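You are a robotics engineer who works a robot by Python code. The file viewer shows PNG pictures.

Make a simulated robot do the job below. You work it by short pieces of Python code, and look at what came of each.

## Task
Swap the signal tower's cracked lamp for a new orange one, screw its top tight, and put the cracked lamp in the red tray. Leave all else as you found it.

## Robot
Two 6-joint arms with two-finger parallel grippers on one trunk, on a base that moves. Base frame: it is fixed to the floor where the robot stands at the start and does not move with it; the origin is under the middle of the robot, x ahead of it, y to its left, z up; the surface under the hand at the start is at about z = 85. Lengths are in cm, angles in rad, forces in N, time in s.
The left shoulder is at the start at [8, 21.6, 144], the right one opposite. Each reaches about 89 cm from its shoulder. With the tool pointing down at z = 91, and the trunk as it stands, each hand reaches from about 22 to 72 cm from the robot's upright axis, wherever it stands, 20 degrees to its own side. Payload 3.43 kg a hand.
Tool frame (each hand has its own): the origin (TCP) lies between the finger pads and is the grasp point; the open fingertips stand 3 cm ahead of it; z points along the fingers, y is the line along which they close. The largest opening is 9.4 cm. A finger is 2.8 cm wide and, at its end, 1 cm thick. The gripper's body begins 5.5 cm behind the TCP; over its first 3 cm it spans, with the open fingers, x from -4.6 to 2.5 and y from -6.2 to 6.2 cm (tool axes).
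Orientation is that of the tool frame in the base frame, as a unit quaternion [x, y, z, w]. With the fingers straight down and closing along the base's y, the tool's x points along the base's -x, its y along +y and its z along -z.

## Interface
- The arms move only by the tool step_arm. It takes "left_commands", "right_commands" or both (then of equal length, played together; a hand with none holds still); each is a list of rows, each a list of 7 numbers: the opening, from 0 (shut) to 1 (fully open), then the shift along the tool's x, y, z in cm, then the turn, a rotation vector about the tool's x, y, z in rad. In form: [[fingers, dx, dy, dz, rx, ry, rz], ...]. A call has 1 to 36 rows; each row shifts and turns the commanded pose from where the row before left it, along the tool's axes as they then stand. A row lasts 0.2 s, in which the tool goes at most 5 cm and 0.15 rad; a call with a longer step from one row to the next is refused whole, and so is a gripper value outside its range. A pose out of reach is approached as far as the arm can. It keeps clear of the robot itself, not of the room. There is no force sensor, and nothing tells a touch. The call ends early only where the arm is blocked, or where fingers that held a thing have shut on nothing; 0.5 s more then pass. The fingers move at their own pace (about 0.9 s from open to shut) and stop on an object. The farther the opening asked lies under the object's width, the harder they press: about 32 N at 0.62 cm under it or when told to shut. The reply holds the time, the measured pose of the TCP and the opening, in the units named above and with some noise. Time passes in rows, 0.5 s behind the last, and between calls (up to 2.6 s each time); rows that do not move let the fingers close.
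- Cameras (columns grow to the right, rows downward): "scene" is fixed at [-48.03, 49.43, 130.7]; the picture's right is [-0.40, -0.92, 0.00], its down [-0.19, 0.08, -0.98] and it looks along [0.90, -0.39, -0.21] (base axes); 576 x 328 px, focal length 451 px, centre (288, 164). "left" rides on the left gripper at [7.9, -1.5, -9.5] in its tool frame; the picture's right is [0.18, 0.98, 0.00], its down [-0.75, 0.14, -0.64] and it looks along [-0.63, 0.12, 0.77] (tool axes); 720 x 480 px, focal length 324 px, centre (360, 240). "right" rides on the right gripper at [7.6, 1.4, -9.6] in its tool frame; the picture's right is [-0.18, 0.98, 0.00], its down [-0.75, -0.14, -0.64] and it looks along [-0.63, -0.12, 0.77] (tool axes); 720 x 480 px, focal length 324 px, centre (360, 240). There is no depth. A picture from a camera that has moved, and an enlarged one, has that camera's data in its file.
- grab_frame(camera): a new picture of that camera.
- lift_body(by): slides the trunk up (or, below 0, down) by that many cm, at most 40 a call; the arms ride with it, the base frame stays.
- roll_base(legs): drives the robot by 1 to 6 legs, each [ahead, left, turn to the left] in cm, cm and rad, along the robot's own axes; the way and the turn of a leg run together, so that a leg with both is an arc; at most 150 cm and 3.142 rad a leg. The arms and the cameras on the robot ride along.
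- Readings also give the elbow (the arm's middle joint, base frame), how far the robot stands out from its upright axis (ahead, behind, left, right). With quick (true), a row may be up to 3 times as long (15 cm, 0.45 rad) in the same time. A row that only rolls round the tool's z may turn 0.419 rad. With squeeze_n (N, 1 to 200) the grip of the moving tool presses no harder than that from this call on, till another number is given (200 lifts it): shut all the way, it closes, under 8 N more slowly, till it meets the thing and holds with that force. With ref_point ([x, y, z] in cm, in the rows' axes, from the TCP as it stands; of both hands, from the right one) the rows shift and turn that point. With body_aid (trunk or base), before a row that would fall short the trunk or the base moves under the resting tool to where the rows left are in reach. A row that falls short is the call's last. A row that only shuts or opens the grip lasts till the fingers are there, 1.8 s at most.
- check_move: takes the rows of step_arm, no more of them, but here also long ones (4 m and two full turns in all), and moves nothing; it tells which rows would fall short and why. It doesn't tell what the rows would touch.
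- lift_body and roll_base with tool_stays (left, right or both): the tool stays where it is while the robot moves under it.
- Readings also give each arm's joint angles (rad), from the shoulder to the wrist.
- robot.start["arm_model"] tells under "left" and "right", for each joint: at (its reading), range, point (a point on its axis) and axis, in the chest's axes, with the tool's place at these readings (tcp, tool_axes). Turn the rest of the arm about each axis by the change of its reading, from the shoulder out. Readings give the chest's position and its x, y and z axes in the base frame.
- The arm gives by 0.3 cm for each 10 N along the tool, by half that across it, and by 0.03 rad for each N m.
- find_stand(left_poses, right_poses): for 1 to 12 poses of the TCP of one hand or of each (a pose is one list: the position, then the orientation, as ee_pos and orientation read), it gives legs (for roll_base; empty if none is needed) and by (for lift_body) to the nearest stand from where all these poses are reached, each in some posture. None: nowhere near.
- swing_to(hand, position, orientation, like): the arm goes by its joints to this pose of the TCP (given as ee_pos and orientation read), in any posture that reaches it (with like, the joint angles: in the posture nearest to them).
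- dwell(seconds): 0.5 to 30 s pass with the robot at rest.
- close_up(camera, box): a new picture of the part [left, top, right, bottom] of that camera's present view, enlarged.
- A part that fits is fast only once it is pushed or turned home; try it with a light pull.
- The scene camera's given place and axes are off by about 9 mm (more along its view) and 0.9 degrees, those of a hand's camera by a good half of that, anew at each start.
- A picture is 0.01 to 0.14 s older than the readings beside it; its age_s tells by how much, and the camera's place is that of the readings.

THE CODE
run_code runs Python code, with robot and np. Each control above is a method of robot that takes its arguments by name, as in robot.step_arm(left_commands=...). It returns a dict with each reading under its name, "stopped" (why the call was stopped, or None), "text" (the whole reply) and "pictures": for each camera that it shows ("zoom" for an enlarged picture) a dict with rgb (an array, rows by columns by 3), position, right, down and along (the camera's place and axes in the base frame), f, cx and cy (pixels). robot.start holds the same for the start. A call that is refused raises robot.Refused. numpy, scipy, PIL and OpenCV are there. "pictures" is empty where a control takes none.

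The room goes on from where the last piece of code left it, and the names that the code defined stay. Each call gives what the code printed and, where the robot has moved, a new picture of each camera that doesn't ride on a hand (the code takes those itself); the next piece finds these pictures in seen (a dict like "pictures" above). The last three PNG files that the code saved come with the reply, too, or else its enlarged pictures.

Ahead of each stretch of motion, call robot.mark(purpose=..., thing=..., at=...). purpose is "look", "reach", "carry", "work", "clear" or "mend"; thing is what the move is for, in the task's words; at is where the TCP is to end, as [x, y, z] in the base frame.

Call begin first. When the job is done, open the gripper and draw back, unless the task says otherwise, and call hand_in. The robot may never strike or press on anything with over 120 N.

Request:
begin()

```text
The code runs in /workdir/runs/start0.
time: 0.0
left_ee_pos: [54.55, 4.09, 99.98]
left_orientation: [-0.001, 1.0, 0.0, 0.0]
left_width: 9.4
left_joint angles: [-0.36, 0.436, 0.0, 1.497, 0.0, -1.932, 0.36]
left_elbow: [25.33, 14.76, 112.61]
right_ee_pos: [49.33, -42.89, 100.04]
right_orientation: [0.0, 1.0, 0.0, 0.0]
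right_width: 9.42
right_joint angles: [0.476, 0.347, 0.0, 1.634, 0.0, -1.981, -0.476]
right_elbow: [22.38, -28.76, 111.27]
trunk travel left (down, up): [-77.2, 6.8]
robot x, y, heading: [-0.11, -0.12, -0.004]
stands out: [59.4, 33.2, 30.6, 49.1]
chest position: [0.07, 0.08, 144.02]
chest axes: [[1.0, 0.0, -0.0002], [0.0, 1.0, 0.0001], [0.0002, -0.0001, 1.0]]
at 0 s; pictures: scene
```

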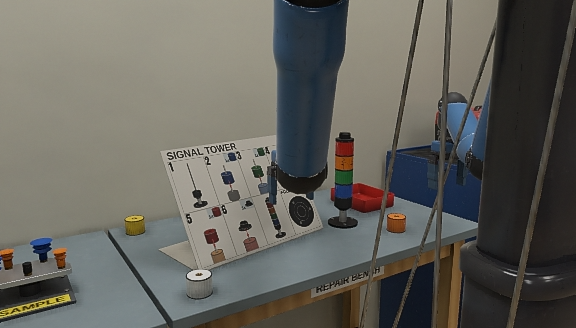

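```python
from PIL import Image
import json
def save(p,name): Image.fromarray(np.asarray(p['rgb']).astype('uint8')).save(name)
print(robot.start.keys())
r=robot.close_up(camera='scene',box=[150,125,340,275]); save(r['pictures']['zoom'],'a.png')
r=robot.close_up(camera='scene',box=[300,120,430,240]); save(r['pictures']['zoom'],'b.png')
print(r['text'])
r=robot.grab_frame(camera='left'); save(r['pictures']['left'],'c.png')
print(robot.start['arm_model'])
```

```text
dict_keys(['stopped', 'text', 'time', 'left_ee_pos', 'left_orientation', 'left_width', 'left_joint angles', 'left_elbow', 'right_ee_pos', 'right_orientation', 'right_width', 'right_joint angles', 'right_elbow', 'trunk travel left (down, up)', 'robot x, y, heading', 'stands out', 'chest position', 'chest axes', 'pictures', 'arm_model'])
2.73 times; it has an f, cx and cy of its own
{'left': {'at': [-0.36041, 0.43546, 0.0, 1.49679, 0.0, -1.93225, 0.36041], 'range': [[-1.8675, 1.8675], [-1.15192, 2.16421], [0.0, 0.0], [0.03491, 2.56563], [-2.86234, 2.86234], [-2.00713, 2.00713], [-3.00197, 3.00197]], 'point': [[7.96, 21.58, 10.21], [7.96, 21.58, 0.02], [12.26, 19.96, -9.84], [25.42, 15.0, -31.27], [35.54, 11.18, -31.14], [54.44, 4.06, -23.49], [54.44, 4.06, -30.49]], 'axis': [[-0.0002, 0.0001, 1.0], [-0.3526, -0.9358, 0.0], [0.0, 0.0, 0.0], [-0.3526, -0.9358, 0.0], [-0.8752, 0.3298, -0.354], [-0.3526, -0.9358, 0.0], [-0.0003, 0.0001, 1.0]], 'slides': [False, False, False, False, False, False, False], 'tcp': [54.44, 4.06, -43.99], 'tool_axes': [[-1.0, 0.0, -0.0003], [0.0, 1.0, -0.0001], [0.0003, -0.0001, -1.0]]}, 'right': {'at': [0.47613, 0.34802, 0.0, 1.63328, 0.0, -1.98147, -0.47613], 'range': [[-1.8675, 1.8675], [-1.15192, 2.16421], [0.0, 0.0], [0.03491, 2.56563], [-2.86234, 2.86234], [-2.00713, 2.00713], [-3.00197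, 3.00197]], 'point': [[7.96, -21.55, 10.21], [7.96, -21.55, 0.02], [11.26, -23.25, -10.2], [22.05, -28.81, -32.78], [31.64, -33.76, -32.11], [49.24, -42.84, -23.49], [49.24, -42.84, -30.49]], 'axis': [[0.0002, -0.0001, -1.0], [-0.4584, -0.8888, 0.0], [0.0, 0.0, 0.0], [-0.4584, -0.8888, 0.0], [0.8148, -0.4202, 0.3994], [-0.4584, -0.8888, 0.0], [0.0002, -0.0001, -1.0]], 'slides': [False, False, False, False, False, False, False], 'tcp': [49.24, -42.84, -43.99], 'tool_axes': [[-1.0, 0.0001, -0.0002], [0.0001, 1.0, -0.0001], [0.0002, -0.0001, -1.0]]}}
at 0 s; pictures: a.png, b.png, c.png
```

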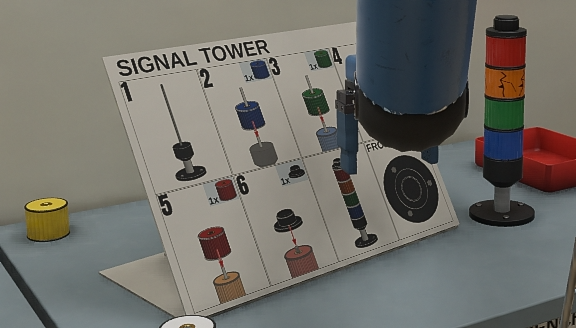

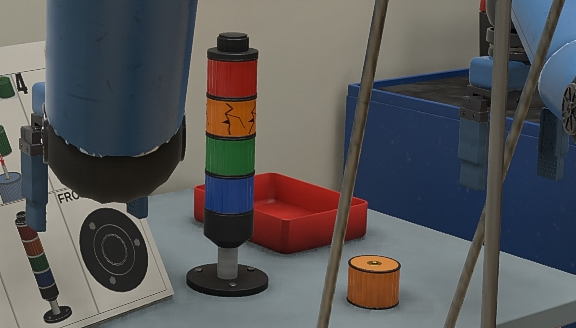

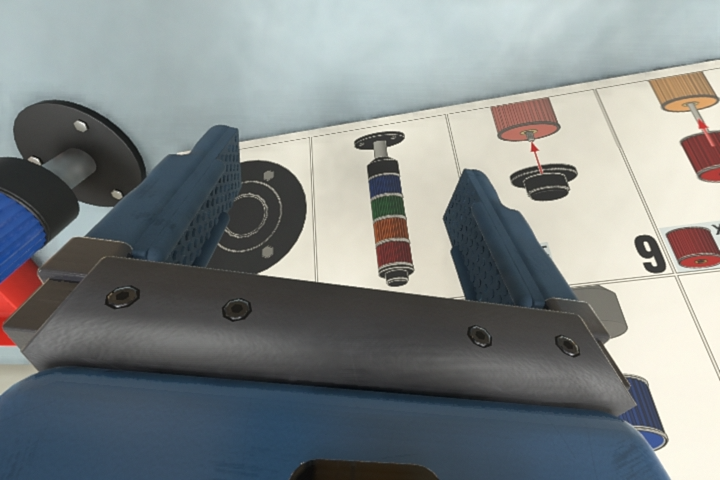

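```python
r=robot.grab_frame(camera='right'); R0=r['pictures']['right']; save(R0,'c.png')
r=robot.grab_frame(camera='left'); L0=r['pictures']['left']
r=robot.grab_frame(camera='scene'); S0=r['pictures']['scene']
for p in (R0,L0,S0): print({k:v for k,v in p.items() if k!='rgb'})
r=robot.close_up(camera='scene',box=[296,126,392,181]); Z1=r['pictures']['zoom']; save(Z1,'a.png')
r=robot.close_up(camera='scene',box=[320,183,416,238]); Z2=r['pictures']['zoom']; save(Z2,'b.png')
for p in (Z1,Z2): print({k:v for k,v in p.items() if k!='rgb'},p['rgb'].shape)
```

```text
{'position': array([ 41.78, -41.57, 109.69]), 'right': array([ 1.834e-01,  9.831e-01, -1.000e-04]), 'down': array([ 0.7539, -0.1405,  0.6419]), 'along': array([ 0.631 , -0.1177, -0.7668]), 'f': 324.3, 'cx': 360.0, 'cy': 240.0, 'age_s': 0.038}
{'position': array([ 46.62,   2.4 , 109.34]), 'right': array([-1.822e-01,  9.833e-01,  2.000e-04]), 'down': array([0.7546, 0.1397, 0.6411]), 'along': array([ 0.6303,  0.117 , -0.7675]), 'f': 324.3, 'cx': 360.0, 'cy': 240.0, 'age_s': 0.043}
{'position': array([-48.03,  49.43, 130.7 ]), 'right': array([-0.4013, -0.916 ,  0.    ]), 'down': array([-0.1882,  0.0825, -0.9787]), 'along': array([ 0.8964, -0.3927, -0.2055]), 'f': 450.6, 'cx': 288.0, 'cy': 164.0, 'age_s': 0.026}
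{'position': array([-48.03,  49.43, 130.7 ]), 'right': array([-0.4013, -0.916 ,  0.    ]), 'down': array([-0.1882,  0.0825, -0.9787]), 'along': array([ 0.8964, -0.3927, -0.2055]), 'f': 2687.1, 'cx': -46.0, 'cy': 226.6, 'age_s': 0.026} (328, 576, 3)
{'position': array([-48.03,  49.43, 130.7 ]), 'right': array([-0.4013, -0.916 ,  0.    ]), 'down': array([-0.1882,  0.0825, -0.9787]), 'along': array([ 0.8964, -0.3927, -0.2055]), 'f': 2687.1, 'cx': -189.1, 'cy': -113.3, 'age_s': 0.026} (328, 576, 3)
at 0 s; pictures: c.png, a.png, b.png
```

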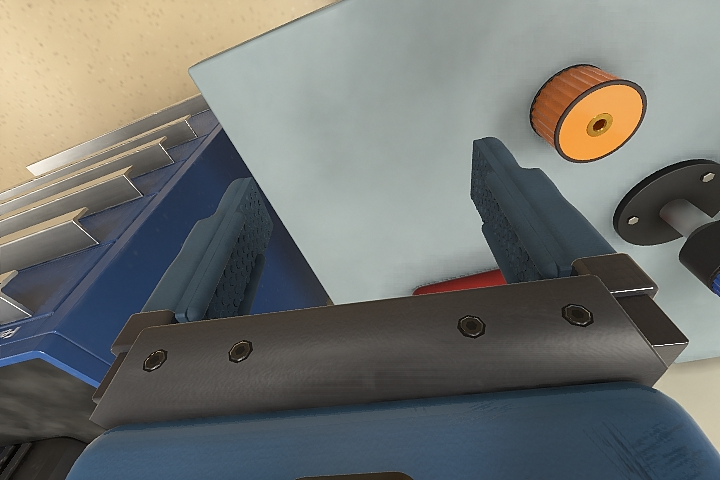

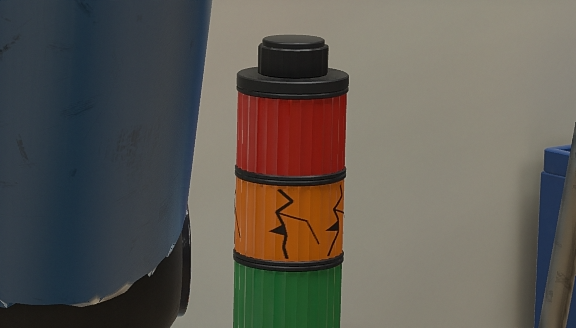

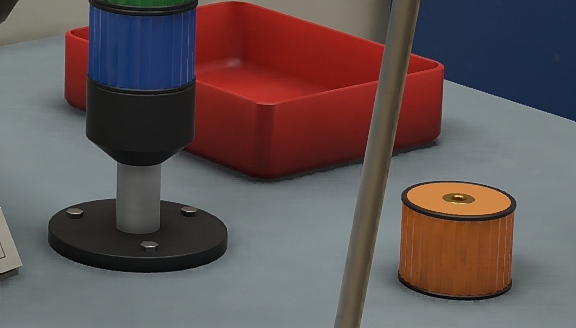

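```python
from scipy.spatial.transform import Rotation as Rot
def ray(p,u,v):
    d=p['along']+p['right']*(u-p['cx'])/p['f']+p['down']*(v-p['cy'])/p['f']
    return np.array(p['position'],float), d/np.linalg.norm(d)
def onz(p,u,v,z):
    o,d=ray(p,u,v); return o+d*(z-o[2])/d[2]
def proj(p,X):
    X=np.asarray(X,float)-p['position']
    w=X@p['along']
    return np.stack([p['cx']+p['f']*(X@p['right'])/w, p['cy']+p['f']*(X@p['down'])/w],-1)
def tri(*rs):
    A=np.zeros((3,3));b=np.zeros(3)
    for o,d in rs:
        M=np.eye(3)-np.outer(d,d);A+=M;b+=M@o
    X=np.linalg.solve(A,b)
    return X,[round(float(np.linalg.norm(np.cross(X-o,d))),2) for o,d in rs]
np.set_printoptions(precision=3,suppress=True)
print('new lamp hole',tri(ray(R0,600,124),ray(Z2,459,198)))
print('lamp base z=85',onz(Z2,455,280,85), 'tower base',onz(Z2,138,240,85))
print('R bolts',onz(R0,633,220,86),onz(R0,709,177,86))
print('L bolts',onz(L0,80,126,86),onz(L0,117,195,86),onz(L0,34,161,86))
print('S bolts',onz(Z2,75,211,86),onz(Z2,149,244,86),onz(Z2,189,209,86))
r=robot.close_up(camera='scene',box=[155,135,251,190+20]); save(r['pictures']['zoom'],'a.png')
r=robot.close_up(camera='scene',box=[0,200,230,328]); save(r['pictures']['zoom'],'b.png')
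r=robot.close_up(camera='right',box=[500,50,720,260]); ZR=r['pictures']['zoom'];save(ZR,'c.png')
```

```text
new lamp hole (array([ 51.851, -28.228,  89.671]), [0.09, 0.09])
lamp base z=85 [ 53.22  -29.219  85.   ] tower base [ 64.491 -18.038  85.   ]
R bolts [ 63.485 -20.463  86.   ] [ 59.898 -15.862  86.   ]
L bolts [ 58.897 -15.958  86.   ] [ 64.661 -15.016  86.   ] [ 62.527 -20.475  86.   ]
S bolts [ 67.201 -15.872  86.   ] [ 61.295 -16.758  86.   ] [ 65.124 -21.408  86.   ]
at 0 s; pictures: a.png, b.png, c.png
```

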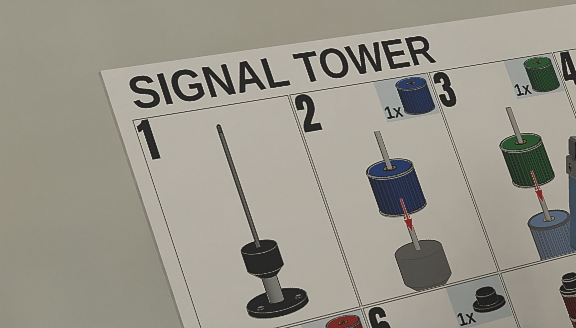

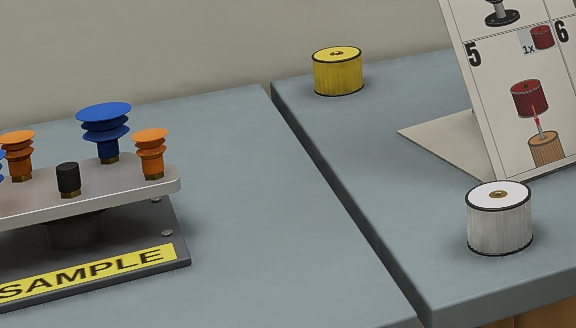

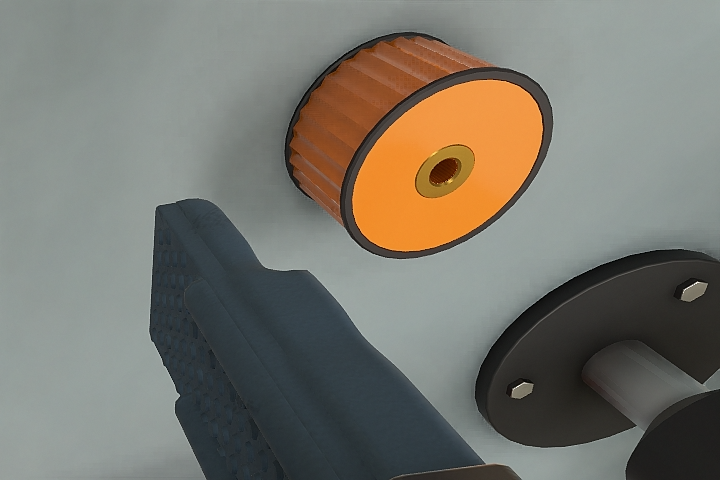

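```python
def onaxis(p,u,v,xy):
    o,d=ray(p,u,v); t=((np.array(xy)-o[:2])@d[:2])/(d[:2]@d[:2]); return o+d*t
T=[62.6,-17.2]
for n,(u,v) in dict(captop=(293,40),knobtop=(293,47),flangetop=(293,75),flangebot=(293,87),red_or=(290,173),or_gr=(288,259)).items(): print(n,onaxis(Z1,u,v,T))
for n,(u,v) in dict(gr_bl=(143,3),bl_bot=(141,82),basetop=(138,228),basebot=(138,242)).items(): print(n,onaxis(Z2,u,v,T))
print('tray bottom',onz(Z2,268,181,85),onz(Z2,441,140,85),onz(Z2,67,104,85))
for z in (88,88.5,89): print('tray top',z,onz(Z2,266,105,z),onz(Z2,443,66,z),onz(Z2,66,33,z),onz(Z2,236,1,z))
print('tray R',onz(R0,415,290,88.5),onz(R0,498,270,88.5),onz(R0,415,290,85),onz(R0,498,270,85))
print('bench',onz(R0,189,68,85),onz(R0,342,0,85),onz(R0,333,303,85),onz(R0,700,360,85),onz(S0,174,320,85),onz(S0,107,230,85))
print('card',onz(L0,240,141,85),onz(L0,719,60,85),onz(S0,200,270,85),onz(S0,323,234,85),onz(S0,158,250,85))
for i in range(4):
    r=robot.grab_frame(camera='left'); print(r['pictures']['left']['position'],r['pictures']['left']['along'],r.keys())
print(r['text'])
r=robot.close_up(camera='scene',box=[400,80,520,200]); save(r['pictures']['zoom'],'a.png')
r=robot.close_up(camera='left',box=[0,80,240,240]); ZL=r['pictures']['zoom'];save(ZL,'b.png')
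r=robot.close_up(camera='left',box=[420,70,660,230]); save(r['pictures']['zoom'],'c.png')
```

```text
captop [ 62.786 -16.89  112.954]
knobtop [ 62.781 -16.897 112.615]
flangetop [ 62.763 -16.927 111.257]
flangebot [ 62.756 -16.94  110.674]
red_or [ 62.774 -16.909 106.456]
or_gr [ 62.768 -16.919 102.182]
gr_bl [ 62.761 -16.931  97.957]
bl_bot [ 62.759 -16.934  93.926]
basetop [ 62.738 -16.969  86.345]
basebot [ 62.729 -16.985  85.61 ]
tray bottom [ 69.99  -29.416  85.   ] [ 72.385 -42.615  85.   ] [ 87.304 -26.563  85.   ]
tray top 88 [ 73.795 -31.643  88.   ] [ 76.448 -45.598  88.   ] [ 91.9   -28.974  88.   ] [ 94.5   -42.854  88.   ]
tray top 88.5 [ 72.368 -30.693  88.5  ] [ 74.99  -44.485  88.5  ] [ 90.262 -28.055  88.5  ] [ 92.831 -41.773  88.5  ]
tray top 89 [ 70.942 -29.744  89.   ] [ 73.533 -43.372  89.   ] [ 88.623 -27.137  89.   ] [ 91.162 -40.693  89.   ]
tray R [ 66.476 -40.702  88.5  ] [ 65.106 -32.954  88.5  ] [ 70.555 -40.558  85.   ] [ 68.959 -31.531  85.   ]
bench [ 44.778 -54.093  85.   ] [ 43.03  -42.928  85.   ] [ 71.088 -50.293  85.   ] [93.188 -1.413 85.   ] [30.282 38.315 85.   ] [86.905 47.77  85.   ]
card [58.429 -4.915 85.   ] [46.832 26.845 85.   ] [49.562 29.041 85.   ] [58.825 -8.22  85.   ] [65.699 36.303 85.   ]
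[ 46.62   2.4  109.34] [ 0.63   0.117 -0.767] dict_keys(['stopped', 'text', 'taken', 'pictures'])
[ 46.62   2.4  109.34] [ 0.63   0.117 -0.767] dict_keys(['stopped', 'text', 'taken', 'pictures'])
[ 46.62   2.4  109.34] [ 0.63   0.117 -0.767] dict_keys(['stopped', 'text', 'taken', 'pictures'])
[ 46.62   2.4  109.34] [ 0.63   0.117 -0.767] dict_keys(['stopped', 'text', 'taken', 'pictures'])
taken
at 0 s; pictures: a.png, b.png, c.png
```

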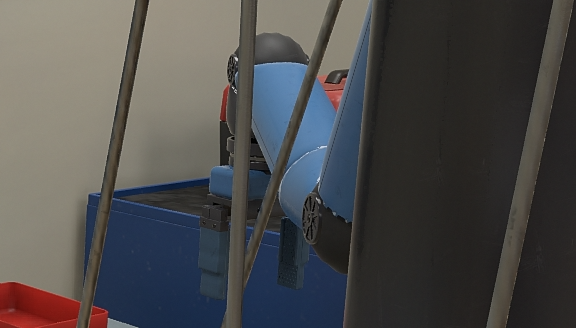

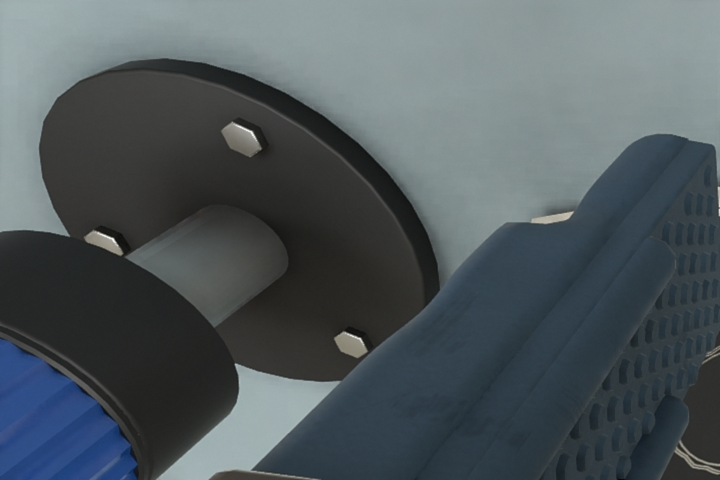

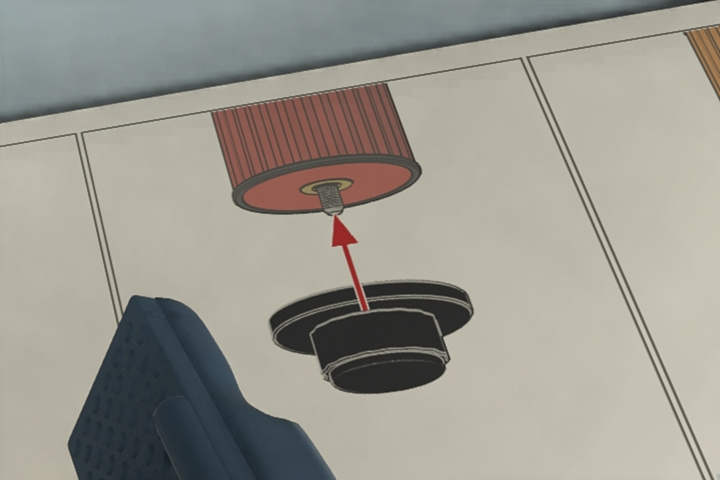

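```python
from scipy.optimize import least_squares
AM=robot.start['arm_model']
def fk(hand,q):
    m=AM[hand]; R=np.eye(3); t=np.zeros(3); pts=[]
    for i in range(7):
        a=np.array(m['axis'][i]); p=np.array(m['point'][i]); pts.append(R@p+t)
        if np.linalg.norm(a)<.5: continue
        Ri=Rot.from_rotvec(a/np.linalg.norm(a)*(q[i]-m['at'][i])).as_matrix()
        t=R@(p-Ri@p)+t; R=R@Ri
    return R@np.array(m['tcp'])+t, R@np.array(m['tool_axes']).T, np.array(pts)
idx=[0,1,3,4,5,6]
def ik(hand,P,Rm,chest=(0,0,144),hd=0,q0=None):
    m=AM[hand]; Rz=Rot.from_euler('z',hd).as_matrix()
    P=Rz.T@(np.array(P,float)-chest); Rm=Rz.T@Rm
    rg=np.array(m['range'])[idx]
    q=np.array(m['at'] if q0 is None else q0,float)
    def f(x):
        q[idx]=x; p,R,_=fk(hand,q); return np.r_[p-P,20*Rot.from_matrix(R.T@Rm).as_rotvec()]
    s=least_squares(f,np.clip(q[idx],rg[:,0]+1e-4,rg[:,1]-1e-4),bounds=(rg[:,0],rg[:,1])); q[idx]=s.x
    return q.copy(),round(float(np.linalg.norm(s.fun)),2)
DOWN=np.diag([-1.,1,-1])
def ori(yaw=0,tilt=0,roll=0):
    return Rot.from_euler('z',yaw).as_matrix()@Rot.from_euler('y',-tilt).as_matrix()@DOWN@Rot.from_euler('z',roll).as_matrix()
print(ori(0,.7))
for ch in [(0,0,144),(0,0,146),(2,-5,144),(2,-5,148)]:
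    print('chest',ch)
    for z in (114,117,120): print(' L',z,*ik('left',[62.4,-17.2,z],ori(-.6),ch))
    for P in ([61.4,-17.2,105],[61.4,-17.2,118],[51,-28.2,88.6],[74,-34,89],[50,-40,88.6]):
        print(' R',P,*ik('right',P,ori(0,np.radians(40)),ch))
```

```text
[[-0.765  0.     0.644]
 [ 0.     1.     0.   ]
 [-0.644  0.    -0.765]]
chest (0, 0, 144)
 L 114 [-0.619  1.176  0.     0.541  0.    -1.717  0.019] 0.0
 L 117 [-0.619  1.193  0.     0.6    0.    -1.793  0.019] 0.0
 L 120 [-0.619  1.222  0.     0.634  0.    -1.856  0.019] 0.0
 R [61.4, -17.2, 105] [-0.108  0.195  0.     1.86  -0.071 -1.361  0.097] 0.0
 R [61.4, -17.2, 118] [-0.108  0.388  0.     2.05  -0.07  -1.743  0.071] 0.0
 R [51, -28.2, 88.6] [ 0.219 -0.135  0.     1.718  0.179 -0.905 -0.28 ] 0.0
 R [74, -34, 89] [ 0.231  0.655  0.     0.618  0.262 -0.605 -0.396] 0.0
 R [50, -40, 88.6] [ 0.569 -0.035  0.     1.616  0.422 -1.008 -0.69 ] 0.0
chest (0, 0, 146)
 L 114 [-0.619  1.177  0.     0.478  0.    -1.655  0.019] 0.0
 L 117 [-0.619  1.18   0.     0.564  0.    -1.745  0.019] 0.0
 L 120 [-0.619  1.201  0.     0.614  0.    -1.816  0.019] 0.0
 R [61.4, -17.2, 105] [-0.108  0.177  0.     1.818 -0.072 -1.301  0.102] 0.0
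 R [61.4, -17.2, 118] [-0.108  0.35   0.     2.03  -0.069 -1.685  0.075] 0.0
 R [51, -28.2, 88.6] [ 0.219 -0.128  0.     1.648  0.188 -0.843 -0.295] 0.0
 R [74, -34, 89] [ 0.231  0.753  0.     0.357  0.346 -0.449 -0.493] 0.0
 R [50, -40, 88.6] [ 0.569 -0.027  0.     1.544  0.44  -0.95  -0.723] 0.0
chest (2, -5, 144)
 L 114 [-0.572  0.947  0.     1.012  0.    -1.96  -0.028] 0.0
 L 117 [-0.572  0.987  0.     1.024  0.    -2.007 -0.028] 0.34
 L 120 [-0.572  1.056  0.     0.962  0.    -2.007 -0.028] 1.62
 R [61.4, -17.2, 105] [-0.24   0.167  0.     1.898 -0.156 -1.383  0.214] 0.0
 R [61.4, -17.2, 118] [-0.24   0.365  0.     2.09  -0.156 -1.769  0.154] 0.0
 R [51, -28.2, 88.6] [ 0.059 -0.209  0.     1.786  0.049 -0.881 -0.077] 0.0
 R [74, -34, 89] [ 0.145  0.508  0.     0.879  0.145 -0.699 -0.223] 0.0
 R [50, -40, 88.6] [ 0.464 -0.15   0.     1.733  0.357 -0.97  -0.574] 0.0
chest (2, -5, 148)
 L 114 [-0.572  0.912  0.     0.955  0.    -1.867 -0.028] 0.0
 L 117 [-0.572  0.937  0.     1.     0.    -1.938 -0.028] 0.0
 L 120 [-0.572  0.969  0.     1.032  0.    -2.002 -0.028] 0.0
 R [61.4, -17.2, 105] [-0.24   0.132  0.     1.811 -0.161 -1.264  0.234] 0.0
 R [61.4, -17.2, 118] [-0.24   0.29   0.     2.046 -0.154 -1.652  0.173] 0.0
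 R [51, -28.2, 88.6] [ 0.059 -0.19   0.     1.642  0.055 -0.756 -0.086] 0.0
 R [74, -34, 89] [ 0.145  0.594  0.     0.591  0.195 -0.501 -0.284] 0.0
 R [50, -40, 88.6] [ 0.464 -0.132  0.     1.588  0.392 -0.852 -0.632] 0.0
at 0 s; pictures: none, as the robot has not moved
```

```python
from scipy.spatial.transform import Slerp
from scipy.interpolate import PchipInterpolator
import cv2
last=dict(robot.start)
def meas(h,r=None):
    r=r or last
    return np.array(r[h+'_ee_pos'],float),Rot.from_quat(r[h+'_orientation']).as_matrix()
# state: x y z yaw tilt opening(cm)
ST={'left':np.array([54.51,4.1,100.0,0,0,9.4]),'right':np.array([49.31,-42.85,100.0,0,0,9.4])}
def plan(h,wps,v=3.5,w=0.135,nmin=2):
    W=np.array([ST[h]]+[list(x) for x in wps],float)
    seg=[max(np.linalg.norm(b[:3]-a[:3])/v,np.linalg.norm(b[3:5]-a[3:5])/w,.05) for a,b in zip(W[:-1],W[1:])]
    s=np.r_[0,np.cumsum(seg)]; f=PchipInterpolator(s,W)
    ss=np.linspace(0,s[-1],600); D=np.diff(f(ss),axis=0)
    c=np.r_[0,np.cumsum(np.maximum(np.maximum(np.linalg.norm(D[:,:3],axis=1)/v,np.linalg.norm(D[:,3:5],axis=1)/w),1e-7))]
    n=max(int(np.ceil(c[-1]+1.0)),nmin)
    sp=np.ones(n)
    if n>2: sp[0]=sp[-1]=.5
    return f(np.interp(np.cumsum(sp)/sp.sum()*c[-1],c,ss))
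def rows_of(h,S):
    rows=[];a=ST[h]
    for b in S:
        Ra=ori(a[3],a[4]);Rb=ori(b[3],b[4])
        rows.append([float(np.clip(b[5]/9.4,0,1))]+[round(float(x),5) for x in np.r_[Ra.T@(b[:3]-a[:3]),Rot.from_matrix(Ra.T@Rb).as_rotvec()]]);a=b
    return rows
LOG=[]
def report(h):
    p,R=meas(h);s=ST[h]
    e=Rot.from_matrix(R@ori(s[3],s[4]).T).as_rotvec()
    LOG.append((h,last['time'],s.copy(),p-s[:3],e))
    print(h,'t',last['time'],'cmd',s,'dpos',p-s[:3],'drot',e,'w',last[h+'_width'],'q',last[h+'_joint angles'],'chest z',last['chest position'][2])
def play(left=None,right=None,**kw):
    global last
    SS={h:np.array(S,float) for h,S in (('left',left),('right',right)) if S is not None}
    n=max(len(S) for S in SS.values())
    for h in SS: SS[h]=np.vstack([SS[h]]+[SS[h][-1:]]*(n-len(SS[h])))
    for i in range(0,n,36):
        r=robot.step_arm(**{h+'_commands':rows_of(h,S[i:i+36]) for h,S in SS.items()},**kw)
        last={**last,**r}
        for h,S in SS.items(): ST[h]=S[i:i+36][-1].copy()
        if r['stopped']: print('STOPPED',r['stopped'],r['text']); break
    for h in SS: report(h)
    return r
def check(h,S): print(robot.check_move(**{h+'_commands':rows_of(h,np.array(S,float))})['text'])
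PICS={}
def snap(cam,name,box=None,fn=None):
    p=robot.grab_frame(camera=cam)['pictures'][cam] if box is None else robot.close_up(camera=cam,box=[int(x) for x in box])['pictures']['zoom']
    p=dict(p);p['cam']=cam
    if cam!='scene': p['pose']=meas(cam);p['st']=ST[cam].copy()
    PICS[name]=p; save(p,fn or name+'.png'); return p
for n,p,c in (('L0',L0,'left'),('ZL',ZL,'left'),('R0',R0,'right'),('ZR',ZR,'right')):
    p=dict(p);p['cam']=c;p['pose']=meas(c);p['st']=ST[c].copy();PICS[n]=p
check('left',[[55,-1,117,-.9,0,7],[62.4,-17.2,119,-2.3,0,6],[62.4,-17.2,114,-3.5,0,6],[62.4,-17.2,114,-1.5,0,6],[62.4,-17.2,114,.5,0,6],[62.4,-17.2,114,2.28,0,6],[63,-17.6,113.5,2.28,0,6]])
```

```text
left hand would fall short: row 1, 2 (row 1: joint 5 at its end (1 is at the shoulder); short by 14.4 cm and 0.716 rad; another posture of the arm reaches the last pose; with body_aid the robot looks for a place from which the rows are in reach)
at 0 s; pictures: scene
```

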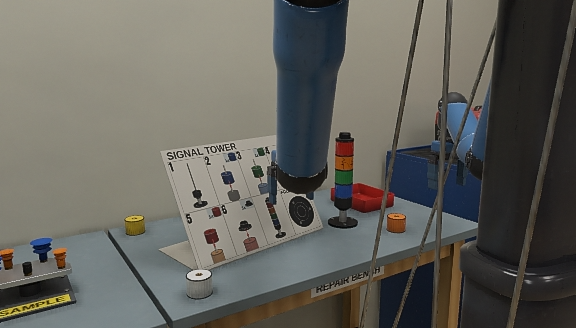

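```python
# state: x y z yaw tilt roll opening(cm)
ST={'left':np.array([54.51,4.1,100.0,-.4,0,-.4,9.4]),'right':np.array([49.31,-42.85,100.0,0,0,0,9.4])}
for n in PICS: PICS[n]['st']=ST[PICS[n]['cam']].copy()
O=lambda s: ori(*s[3:6])
def plan(h,wps,v=3.5,w=0.135,nmin=2,start=None):
    W=np.array([ST[h] if start is None else start]+[list(x) for x in wps],float)
    seg=[max(np.linalg.norm(b[:3]-a[:3])/v,np.linalg.norm(b[3:6]-a[3:6])/w,.05) for a,b in zip(W[:-1],W[1:])]
    s=np.r_[0,np.cumsum(seg)]; f=PchipInterpolator(s,W)
    ss=np.linspace(0,s[-1],400); F=f(ss); RR=Rot.from_matrix([O(x) for x in F])
    c=np.r_[0,np.cumsum(np.maximum(np.maximum(np.linalg.norm(np.diff(F[:,:3],axis=0),axis=1)/v,(RR[:-1].inv()*RR[1:]).magnitude()/w),1e-7))]
    n=max(int(np.ceil(c[-1]+1.0)),nmin)
    sp=np.ones(n)
    if n>2: sp[0]=sp[-1]=.5
    return f(np.interp(np.cumsum(sp)/sp.sum()*c[-1],c,ss))
def rows_of(h,S):
    rows=[];a=ST[h]
    for b in S:
        Ra=O(a);Rb=O(b)
        rows.append([float(np.clip(b[6]/9.4,0,1))]+[round(float(x),5) for x in np.r_[Ra.T@(b[:3]-a[:3]),Rot.from_matrix(Ra.T@Rb).as_rotvec()]]);a=b
    return rows
def report(h):
    p,R=meas(h);s=ST[h]
    e=Rot.from_matrix(R@O(s).T).as_rotvec()
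    LOG.append((h,last['time'],s.copy(),p-s[:3],e))
    print(h,'t',last['time'],'cmd',s,'\n   dpos',p-s[:3],'drot',e,'w',last[h+'_width'],'q',last[h+'_joint angles'],'chest z',last['chest position'][2])
def ikpath(h,S):
    q=last[h+'_joint angles']
    for s in S:
        q,e=ik(h,s[:3],O(s),chest=(0,0,last['chest position'][2]),q0=q); print(s,q,e)
A1=plan('left',[[55,2,110,-.42,.22,-.05,8.5],[57,-5,118,-.5,.25,.45,7.5]])
A2=plan('left',[[61.2,-14.5,118.5,-.6,.04,1.7,6.5]],start=A1[-1])
A3=plan('left',[[62.4,-17.2,117,-.62,0,2.85,5.6]],start=A2[-1])
A=np.vstack([A1,A2,A3]); ikpath('left',A); check('left',A)
```

```text
[ 54.524   3.989 101.605  -0.401   0.043  -0.354   9.269] [-0.36   0.426  0.     1.562  0.002 -1.946  0.314] 0.0
[ 54.621   3.54  104.638  -0.405   0.123  -0.259   9.012] [-0.367  0.418  0.     1.672  0.005 -1.967  0.224] 0.0
[ 54.793   2.839 107.5    -0.412   0.187  -0.157   8.752] [-0.378  0.428  0.     1.748  0.007 -1.989  0.126] 0.0
[ 55.013   1.946 110.14   -0.421   0.221  -0.043   8.485] [-0.393  0.452  0.     1.79   0.007 -2.007  0.019] 0.35
[ 55.321   0.788 112.42   -0.433   0.233   0.071   8.233] [-0.412  0.481  0.     1.802  0.006 -2.007 -0.089] 1.09
[ 55.732  -0.663 114.374  -0.449   0.241   0.182   8.003] [-0.434  0.519  0.     1.793  0.004 -2.007 -0.194] 1.61
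[ 56.21   -2.308 116.031  -0.468   0.247   0.29    7.792] [-0.459  0.563  0.     1.765  0.003 -2.007 -0.298] 1.92
[ 56.73   -4.081 117.411  -0.489   0.25    0.397   7.594] [-0.484  0.612  0.     1.723  0.002 -2.007 -0.401] 2.04
[ 57.    -5.   118.    -0.5    0.25   0.45   7.5 ] [-0.496  0.638  0.     1.696  0.001 -2.007 -0.453] 2.03
[ 57.191  -5.432 118.023  -0.505   0.24    0.507   7.454] [-0.502  0.653  0.     1.67   0.001 -2.007 -0.509] 2.02
[ 57.573  -6.297 118.068  -0.514   0.221   0.621   7.363] [-0.512  0.684  0.     1.617  0.001 -2.007 -0.622] 1.98
[ 57.955  -7.161 118.114  -0.523   0.202   0.734   7.273] [-0.522  0.717  0.     1.56   0.    -2.007 -0.735] 1.9
[ 58.337  -8.025 118.159  -0.532   0.183   0.848   7.182] [-0.531  0.751  0.     1.501  0.    -2.007 -0.848] 1.79
[ 58.719  -8.889 118.205  -0.541   0.164   0.962   7.091] [-0.541  0.786  0.     1.438  0.    -2.007 -0.962] 1.63
[ 59.101  -9.752 118.25   -0.55    0.145   1.075   7.   ] [-0.55   0.824  0.     1.372  0.    -2.007 -1.076] 1.42
[ 59.483 -10.616 118.296  -0.559   0.126   1.189   6.909] [-0.559  0.862  0.     1.303  0.    -2.007 -1.189] 1.15
[ 59.864 -11.479 118.341  -0.568   0.107   1.303   6.818] [-0.567  0.901  0.     1.233  0.    -2.007 -1.303] 0.82
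[ 60.246 -12.342 118.386  -0.577   0.088   1.416   6.727] [-0.576  0.939  0.     1.164  0.    -2.007 -1.418] 0.42
[ 60.628 -13.205 118.432  -0.586   0.069   1.53    6.636] [-0.584  0.976  0.     1.097  0.    -2.005 -1.532] 0.0
[ 61.009 -14.069 118.477  -0.595   0.05    1.643   6.545] [-0.592  1.018  0.     1.012  0.    -1.981 -1.647] 0.0
[ 61.2  -14.5  118.5   -0.6    0.04   1.7    6.5 ] [-0.596  1.041  0.     0.966  0.    -1.967 -1.704] 0.0
[ 61.267 -14.65  118.417  -0.601   0.038   1.764   6.45 ] [-0.597  1.047  0.     0.951  0.    -1.96  -1.768] 0.0
[ 61.4   -14.95  118.25   -0.603   0.033   1.892   6.35 ] [-0.6    1.059  0.     0.919  0.    -1.945 -1.895] 0.0
[ 61.533 -15.25  118.083  -0.606   0.029   2.019   6.25 ] [-0.602  1.073  0.     0.885  0.    -1.929 -2.023] 0.0
[ 61.667 -15.55  117.917  -0.608   0.024   2.147   6.15 ] [-0.605  1.087  0.     0.85   0.    -1.913 -2.15 ] 0.0
[ 61.8   -15.85  117.75   -0.61    0.02    2.275   6.05 ] [-0.608  1.103  0.     0.812  0.    -1.895 -2.277] 0.0
[ 61.933 -16.15  117.583  -0.612   0.016   2.403   5.95 ] [-0.61   1.119  0.     0.773  0.    -1.876 -2.405] 0.0
[ 62.067 -16.45  117.417  -0.614   0.011   2.531   5.85 ] [-0.613  1.137  0.     0.73   0.    -1.856 -2.532] 0.0
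[ 62.2   -16.75  117.25   -0.617   0.007   2.658   5.75 ] [-0.615  1.157  0.     0.683  0.    -1.833 -2.66 ] 0.0
[ 62.333 -17.05  117.083  -0.619   0.002   2.786   5.65 ] [-0.618  1.179  0.     0.63   0.    -1.808 -2.787] 0.0
[ 62.4  -17.2  117.    -0.62   0.     2.85   5.6 ] [-0.619  1.192  0.     0.601  0.    -1.794 -2.851] 0.0
left hand would fall short: row 4, 5, 6, 7 (row 4: joint 5 at its end (1 is at the shoulder); short by 1.0 cm and 0.035 rad; another posture of the arm reaches the last pose; with body_aid the robot looks for a place from which the rows are in reach)
at 0 s; pictures: scene
```

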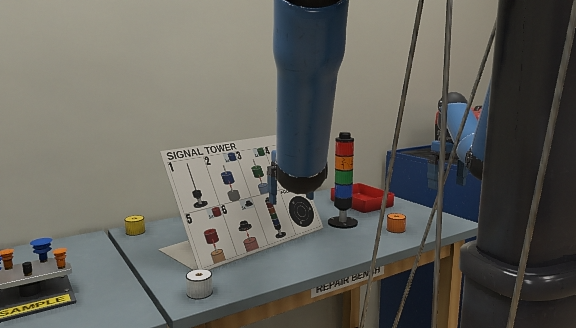

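```python
CAM={}
for c,p in (('left',PICS['L0']),('right',PICS['R0'])):
    P,R=p['pose']; CAM[c]=(R.T@(p['position']-P), R.T@np.c_[p['right'],p['down'],p['along']]); print(CAM[c])
def vcam(c,s):
    R=O(s);t,M=CAM[c];M=R@M
    return dict(position=s[:3]+R@t,right=M[:,0],down=M[:,1],along=M[:,2],f=324.3,cx=360,cy=240)
A1=plan('left',[[56,2,110,-.42,.26,-.05,8.8],[60.5,-7,118,-.5,.34,.5,8]])
A2=plan('left',[[62,-14.8,118.3,-.6,.05,1.7,7]],start=A1[-1])
A3=plan('left',[[62.4,-17.2,117,-.62,0,2.85,5.6]],start=A2[-1])
A=np.vstack([A1,A2,A3]); ikpath('left',A[::2]); check('left',A)
for S in (A1,A2,A3): print(proj(vcam('left',S[-1]),[[62.4,-17.2,112.5],[62.4,-17.2,86],[51.9,-28.2,89.3]]))
```

```text
(array([ 7.933, -1.674, -9.36 ]), array([[ 0.18 , -0.755, -0.631],
       [ 0.984,  0.138,  0.116],
       [-0.   , -0.641,  0.767]]))
(array([ 7.55,  1.32, -9.65]), array([[-0.183, -0.754, -0.631],
       [ 0.983, -0.141, -0.118],
       [ 0.   , -0.642,  0.767]]))
[ 54.607   4.051 101.475  -0.401   0.044  -0.359   9.324] [-0.359  0.426  0.     1.558  0.002 -1.94   0.318] 0.0
[ 55.317   3.071 106.924  -0.41    0.198  -0.182   9.015] [-0.369  0.424  0.     1.732  0.009 -1.959  0.145] 0.0
[ 56.466   1.218 111.521  -0.427   0.28    0.028   8.677] [-0.394  0.485  0.     1.781  0.01  -1.986 -0.056] 0.0
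[ 58.084  -1.946 115.014  -0.455   0.321   0.24    8.362] [-0.437  0.58   0.     1.731  0.007 -1.991 -0.255] 0.0
[ 59.996  -5.938 117.522  -0.491   0.339   0.448   8.07 ] [-0.486  0.689  0.     1.611  0.002 -1.962 -0.452] 0.0
[ 60.575  -7.391 118.015  -0.505   0.325   0.56    7.95 ] [-0.503  0.732  0.     1.547  0.001 -1.954 -0.562] 0.0
[ 60.876  -8.953 118.075  -0.525   0.267   0.8     7.75 ] [-0.523  0.791  0.     1.443  0.001 -1.967 -0.802] 0.0
[ 61.176 -10.514 118.135  -0.545   0.209   1.041   7.55 ] [-0.543  0.853  0.     1.328  0.001 -1.972 -1.043] 0.0
[ 61.476 -12.073 118.195  -0.565   0.151   1.28    7.35 ] [-0.561  0.921  0.     1.198  0.001 -1.968 -1.284] 0.0
[ 61.775 -13.632 118.255  -0.585   0.093   1.52    7.15 ] [-0.579  0.997  0.     1.047  0.001 -1.951 -1.526] 0.0
[ 62.   -14.8  118.3   -0.6    0.05   1.7    7.  ] [-0.592  1.063  0.     0.913  0.    -1.926 -1.707] 0.0
[ 62.067 -15.2   118.083  -0.603   0.042   1.892   6.767] [-0.597  1.079  0.     0.871  0.    -1.909 -1.898] 0.0
[ 62.156 -15.733 117.794  -0.608   0.031   2.147   6.456] [-0.603  1.103  0.     0.812  0.    -1.885 -2.152] 0.0
[ 62.244 -16.267 117.506  -0.612   0.019   2.403   6.144] [-0.609  1.131  0.     0.745  0.    -1.857 -2.406] 0.0
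[ 62.333 -16.8   117.217  -0.617   0.008   2.658   5.833] [-0.615  1.163  0.     0.669  0.    -1.824 -2.66 ] 0.0
[ 62.4  -17.2  117.    -0.62   0.     2.85   5.6 ] [-0.619  1.192  0.     0.601  0.    -1.794 -2.851] 0.0
every row is in reach
[[271.878 248.674]
 [280.624  43.583]
 [135.238  74.345]]
[[387.188 201.431]
 [361.575  77.818]
 [339.372 200.095]]
[[364.386 185.404]
 [361.873  63.787]
 [464.319 150.738]]
at 0 s; pictures: scene
```

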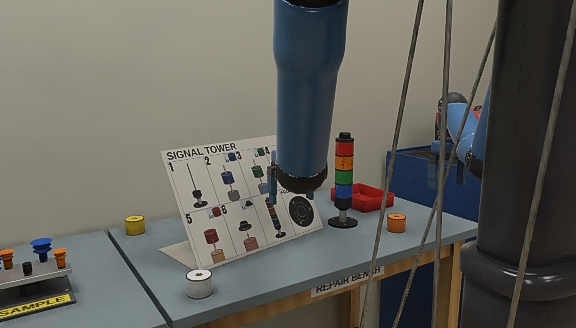

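```python
A=plan('left',[[56,2,110,-.42,.26,-.05,9.0],[60.5,-7,118,-.5,.34,.5,8.6],[62,-14.8,118.3,-.6,.05,1.7,7.4],[62.4,-17.2,117.3,-.62,0,2.85,6.2]])
i1=int(np.argmin(abs(A[:,5]-.72)))+1; i2=int(np.argmin(abs(A[:,5]-1.8)))+1
t=robot.check_move(left_commands=rows_of('left',A))['text'];print(t)
assert 'every row' in t
def zoombox(c,X,w=180):
    u,v=proj(vcam(c,ST[c]),X); h=w*2//3
    l=int(np.clip(u-w/2,0,720-w)); t=int(np.clip(v-h/2,0,480-h)); return [l,t,l+w,t+h]
robot.mark(purpose='reach',thing="signal tower's top",at=[62.4,-17.2,114.2])
play(left=A[:i1]); snap('left','L1')
play(left=A[i1:i2]); snap('left','L2')
```

```text
every row is in reach
left t 2.7 cmd [ 61.066  -9.506 118.132  -0.53    0.305   0.776   8.353] 
   dpos [-0.116 -0.234 -0.082] drot [-0.002 -0.002 -0.004] w 8.49 q [-0.532, 0.78, 0.0, 1.463, 0.002, -1.936, -0.775] chest z 144.01
left t 5.2 cmd [ 62.021 -14.92  118.298  -0.601   0.047   1.738   7.361] 
   dpos [-0.021  0.02  -0.138] drot [-0.002  0.003  0.001] w 7.28 q [-0.593, 1.063, 0.0, 0.911, 0.005, -1.927, -1.742] chest z 144.02
at 5 s; pictures: scene, L1.png, L2.png
```

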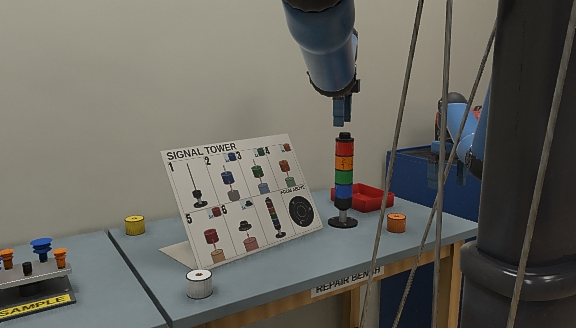

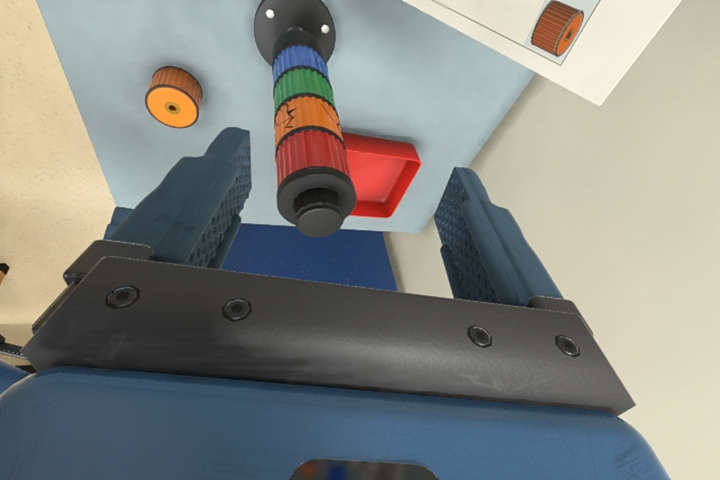

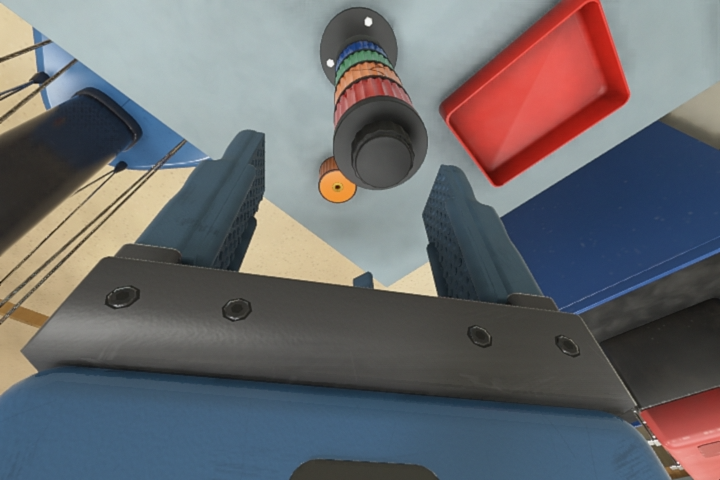

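```python
snap('left','L2z',[280,85,460,205]); snap('scene','S2z',[296,95,392,150]); snap('scene','S2card',[225,130,335,240])
snap('left','L2b',[280,0,460,120],fn='x.jpg')
for n in ('L1','L2'):
    p=PICS[n]; print(n,p['position'],vcam('left',p['st'])['position'],p['along'],vcam('left',p['st'])['along'])
print(tri(ray(PICS['L1'],320,222),ray(PICS['L2'],384,163),ray(Z1,293,40)))
print(tri(ray(PICS['L1'],172,108),ray(PICS['L2'],338,187)))
```

```text
L1 [ 55.31  -1.13 125.04] [ 55.225  -1.026 125.01 ] [ 0.456 -0.683 -0.57 ] [ 0.454 -0.682 -0.573]
L2 [ 66.09  -7.93 127.6 ] [ 65.965  -7.802 127.632] [-0.323 -0.561 -0.762] [-0.325 -0.554 -0.766]
(array([ 62.785, -16.117, 112.235]), [0.64, 0.79, 1.01])
(array([ 51.272, -28.216,  86.476]), [0.38, 0.38])
at 5 s; pictures: L2z.png, S2z.png, S2card.png
```

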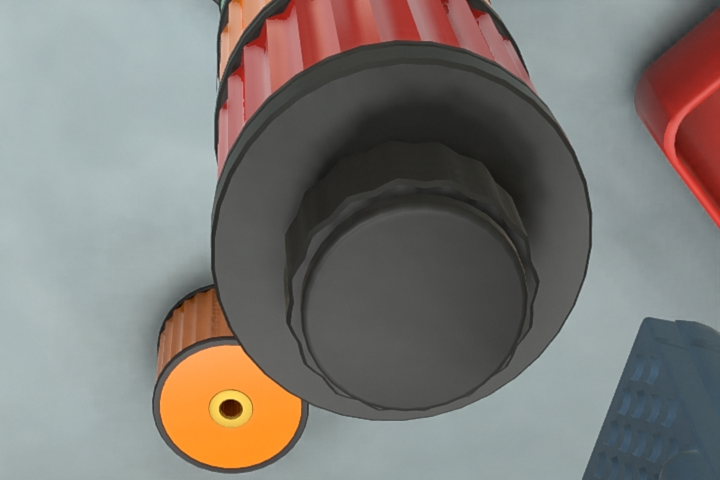

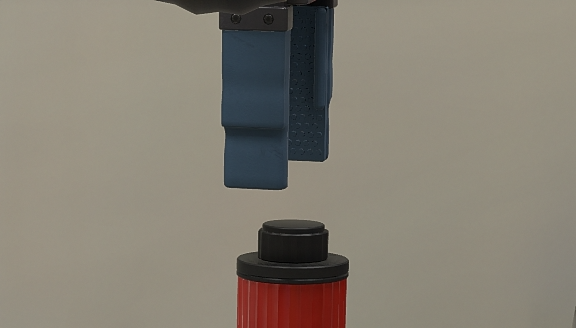

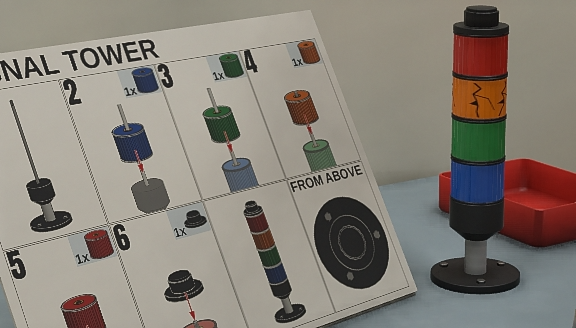

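```python
for n,p in (('Z1',Z1),('Z2',Z2),('S0',S0)): PICS[n]={**p,'cam':'scene'}
def crop(name,box,k,fn,pts=None):
    im=Image.fromarray(np.asarray(PICS[name]['rgb']).astype('uint8')).crop(box); im=np.array(im.resize((im.width*k,im.height*k),Image.BICUBIC))
    if pts is not None:
        for u,v in pts: cv2.circle(im,(int(round((u-box[0])*k)),int(round((v-box[1])*k))),1,(0,255,0),-1)
    Image.fromarray(im).save(fn)
crop('L1',(260,150,380,250),6,'a.png')
save(PICS['L2b'],'b.png')
snap('left','L2f',[220,100,490,280],fn='c.png')
w=7.33
print(proj(vcam('left',ST['left']),ST['left'][:3]+np.array([[x,y,3] for y in(-w/2,w/2) for x in (1.4,-1.4)])@O(ST['left']).T))
def blob(name,u,v,r=7,dark=False):
    g=np.asarray(PICS[name]['rgb']).astype(float).mean(2)[v-r:v+r+1,u-r:u+r+1]
    if dark: g=-g
    w=np.clip(g-(g.max()+np.median(g))/2,0,None)>0; yy,xx=np.nonzero(w)
    return (u-r+xx.mean()+.5,v-r+yy.mean()+.5)
print(blob('L1',270,14),blob('L1',325,29),blob('L1',172,108,5,True),blob('L2',368,21),blob('L2',330,63,5))
print({k:v for k,v in PICS['L2z'].items() if k in('f','cx','cy')})
```

```text
[[283.908 160.783]
 [281.971 215.292]
 [452.839 188.603]
 [432.352 237.148]]
(np.float64(269.98), np.float64(13.86)) (np.float64(325.2391304347826), np.float64(29.0)) (np.float64(172.29166666666666), np.float64(108.08333333333333)) (np.float64(368.38461538461536), np.float64(21.71153846153846)) (np.float64(330.4024390243902), np.float64(63.20731707317073))
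{'f': 1297.1, 'cx': 320.0, 'cy': 620.0}
at 5 s; pictures: a.png, b.png, c.png
```

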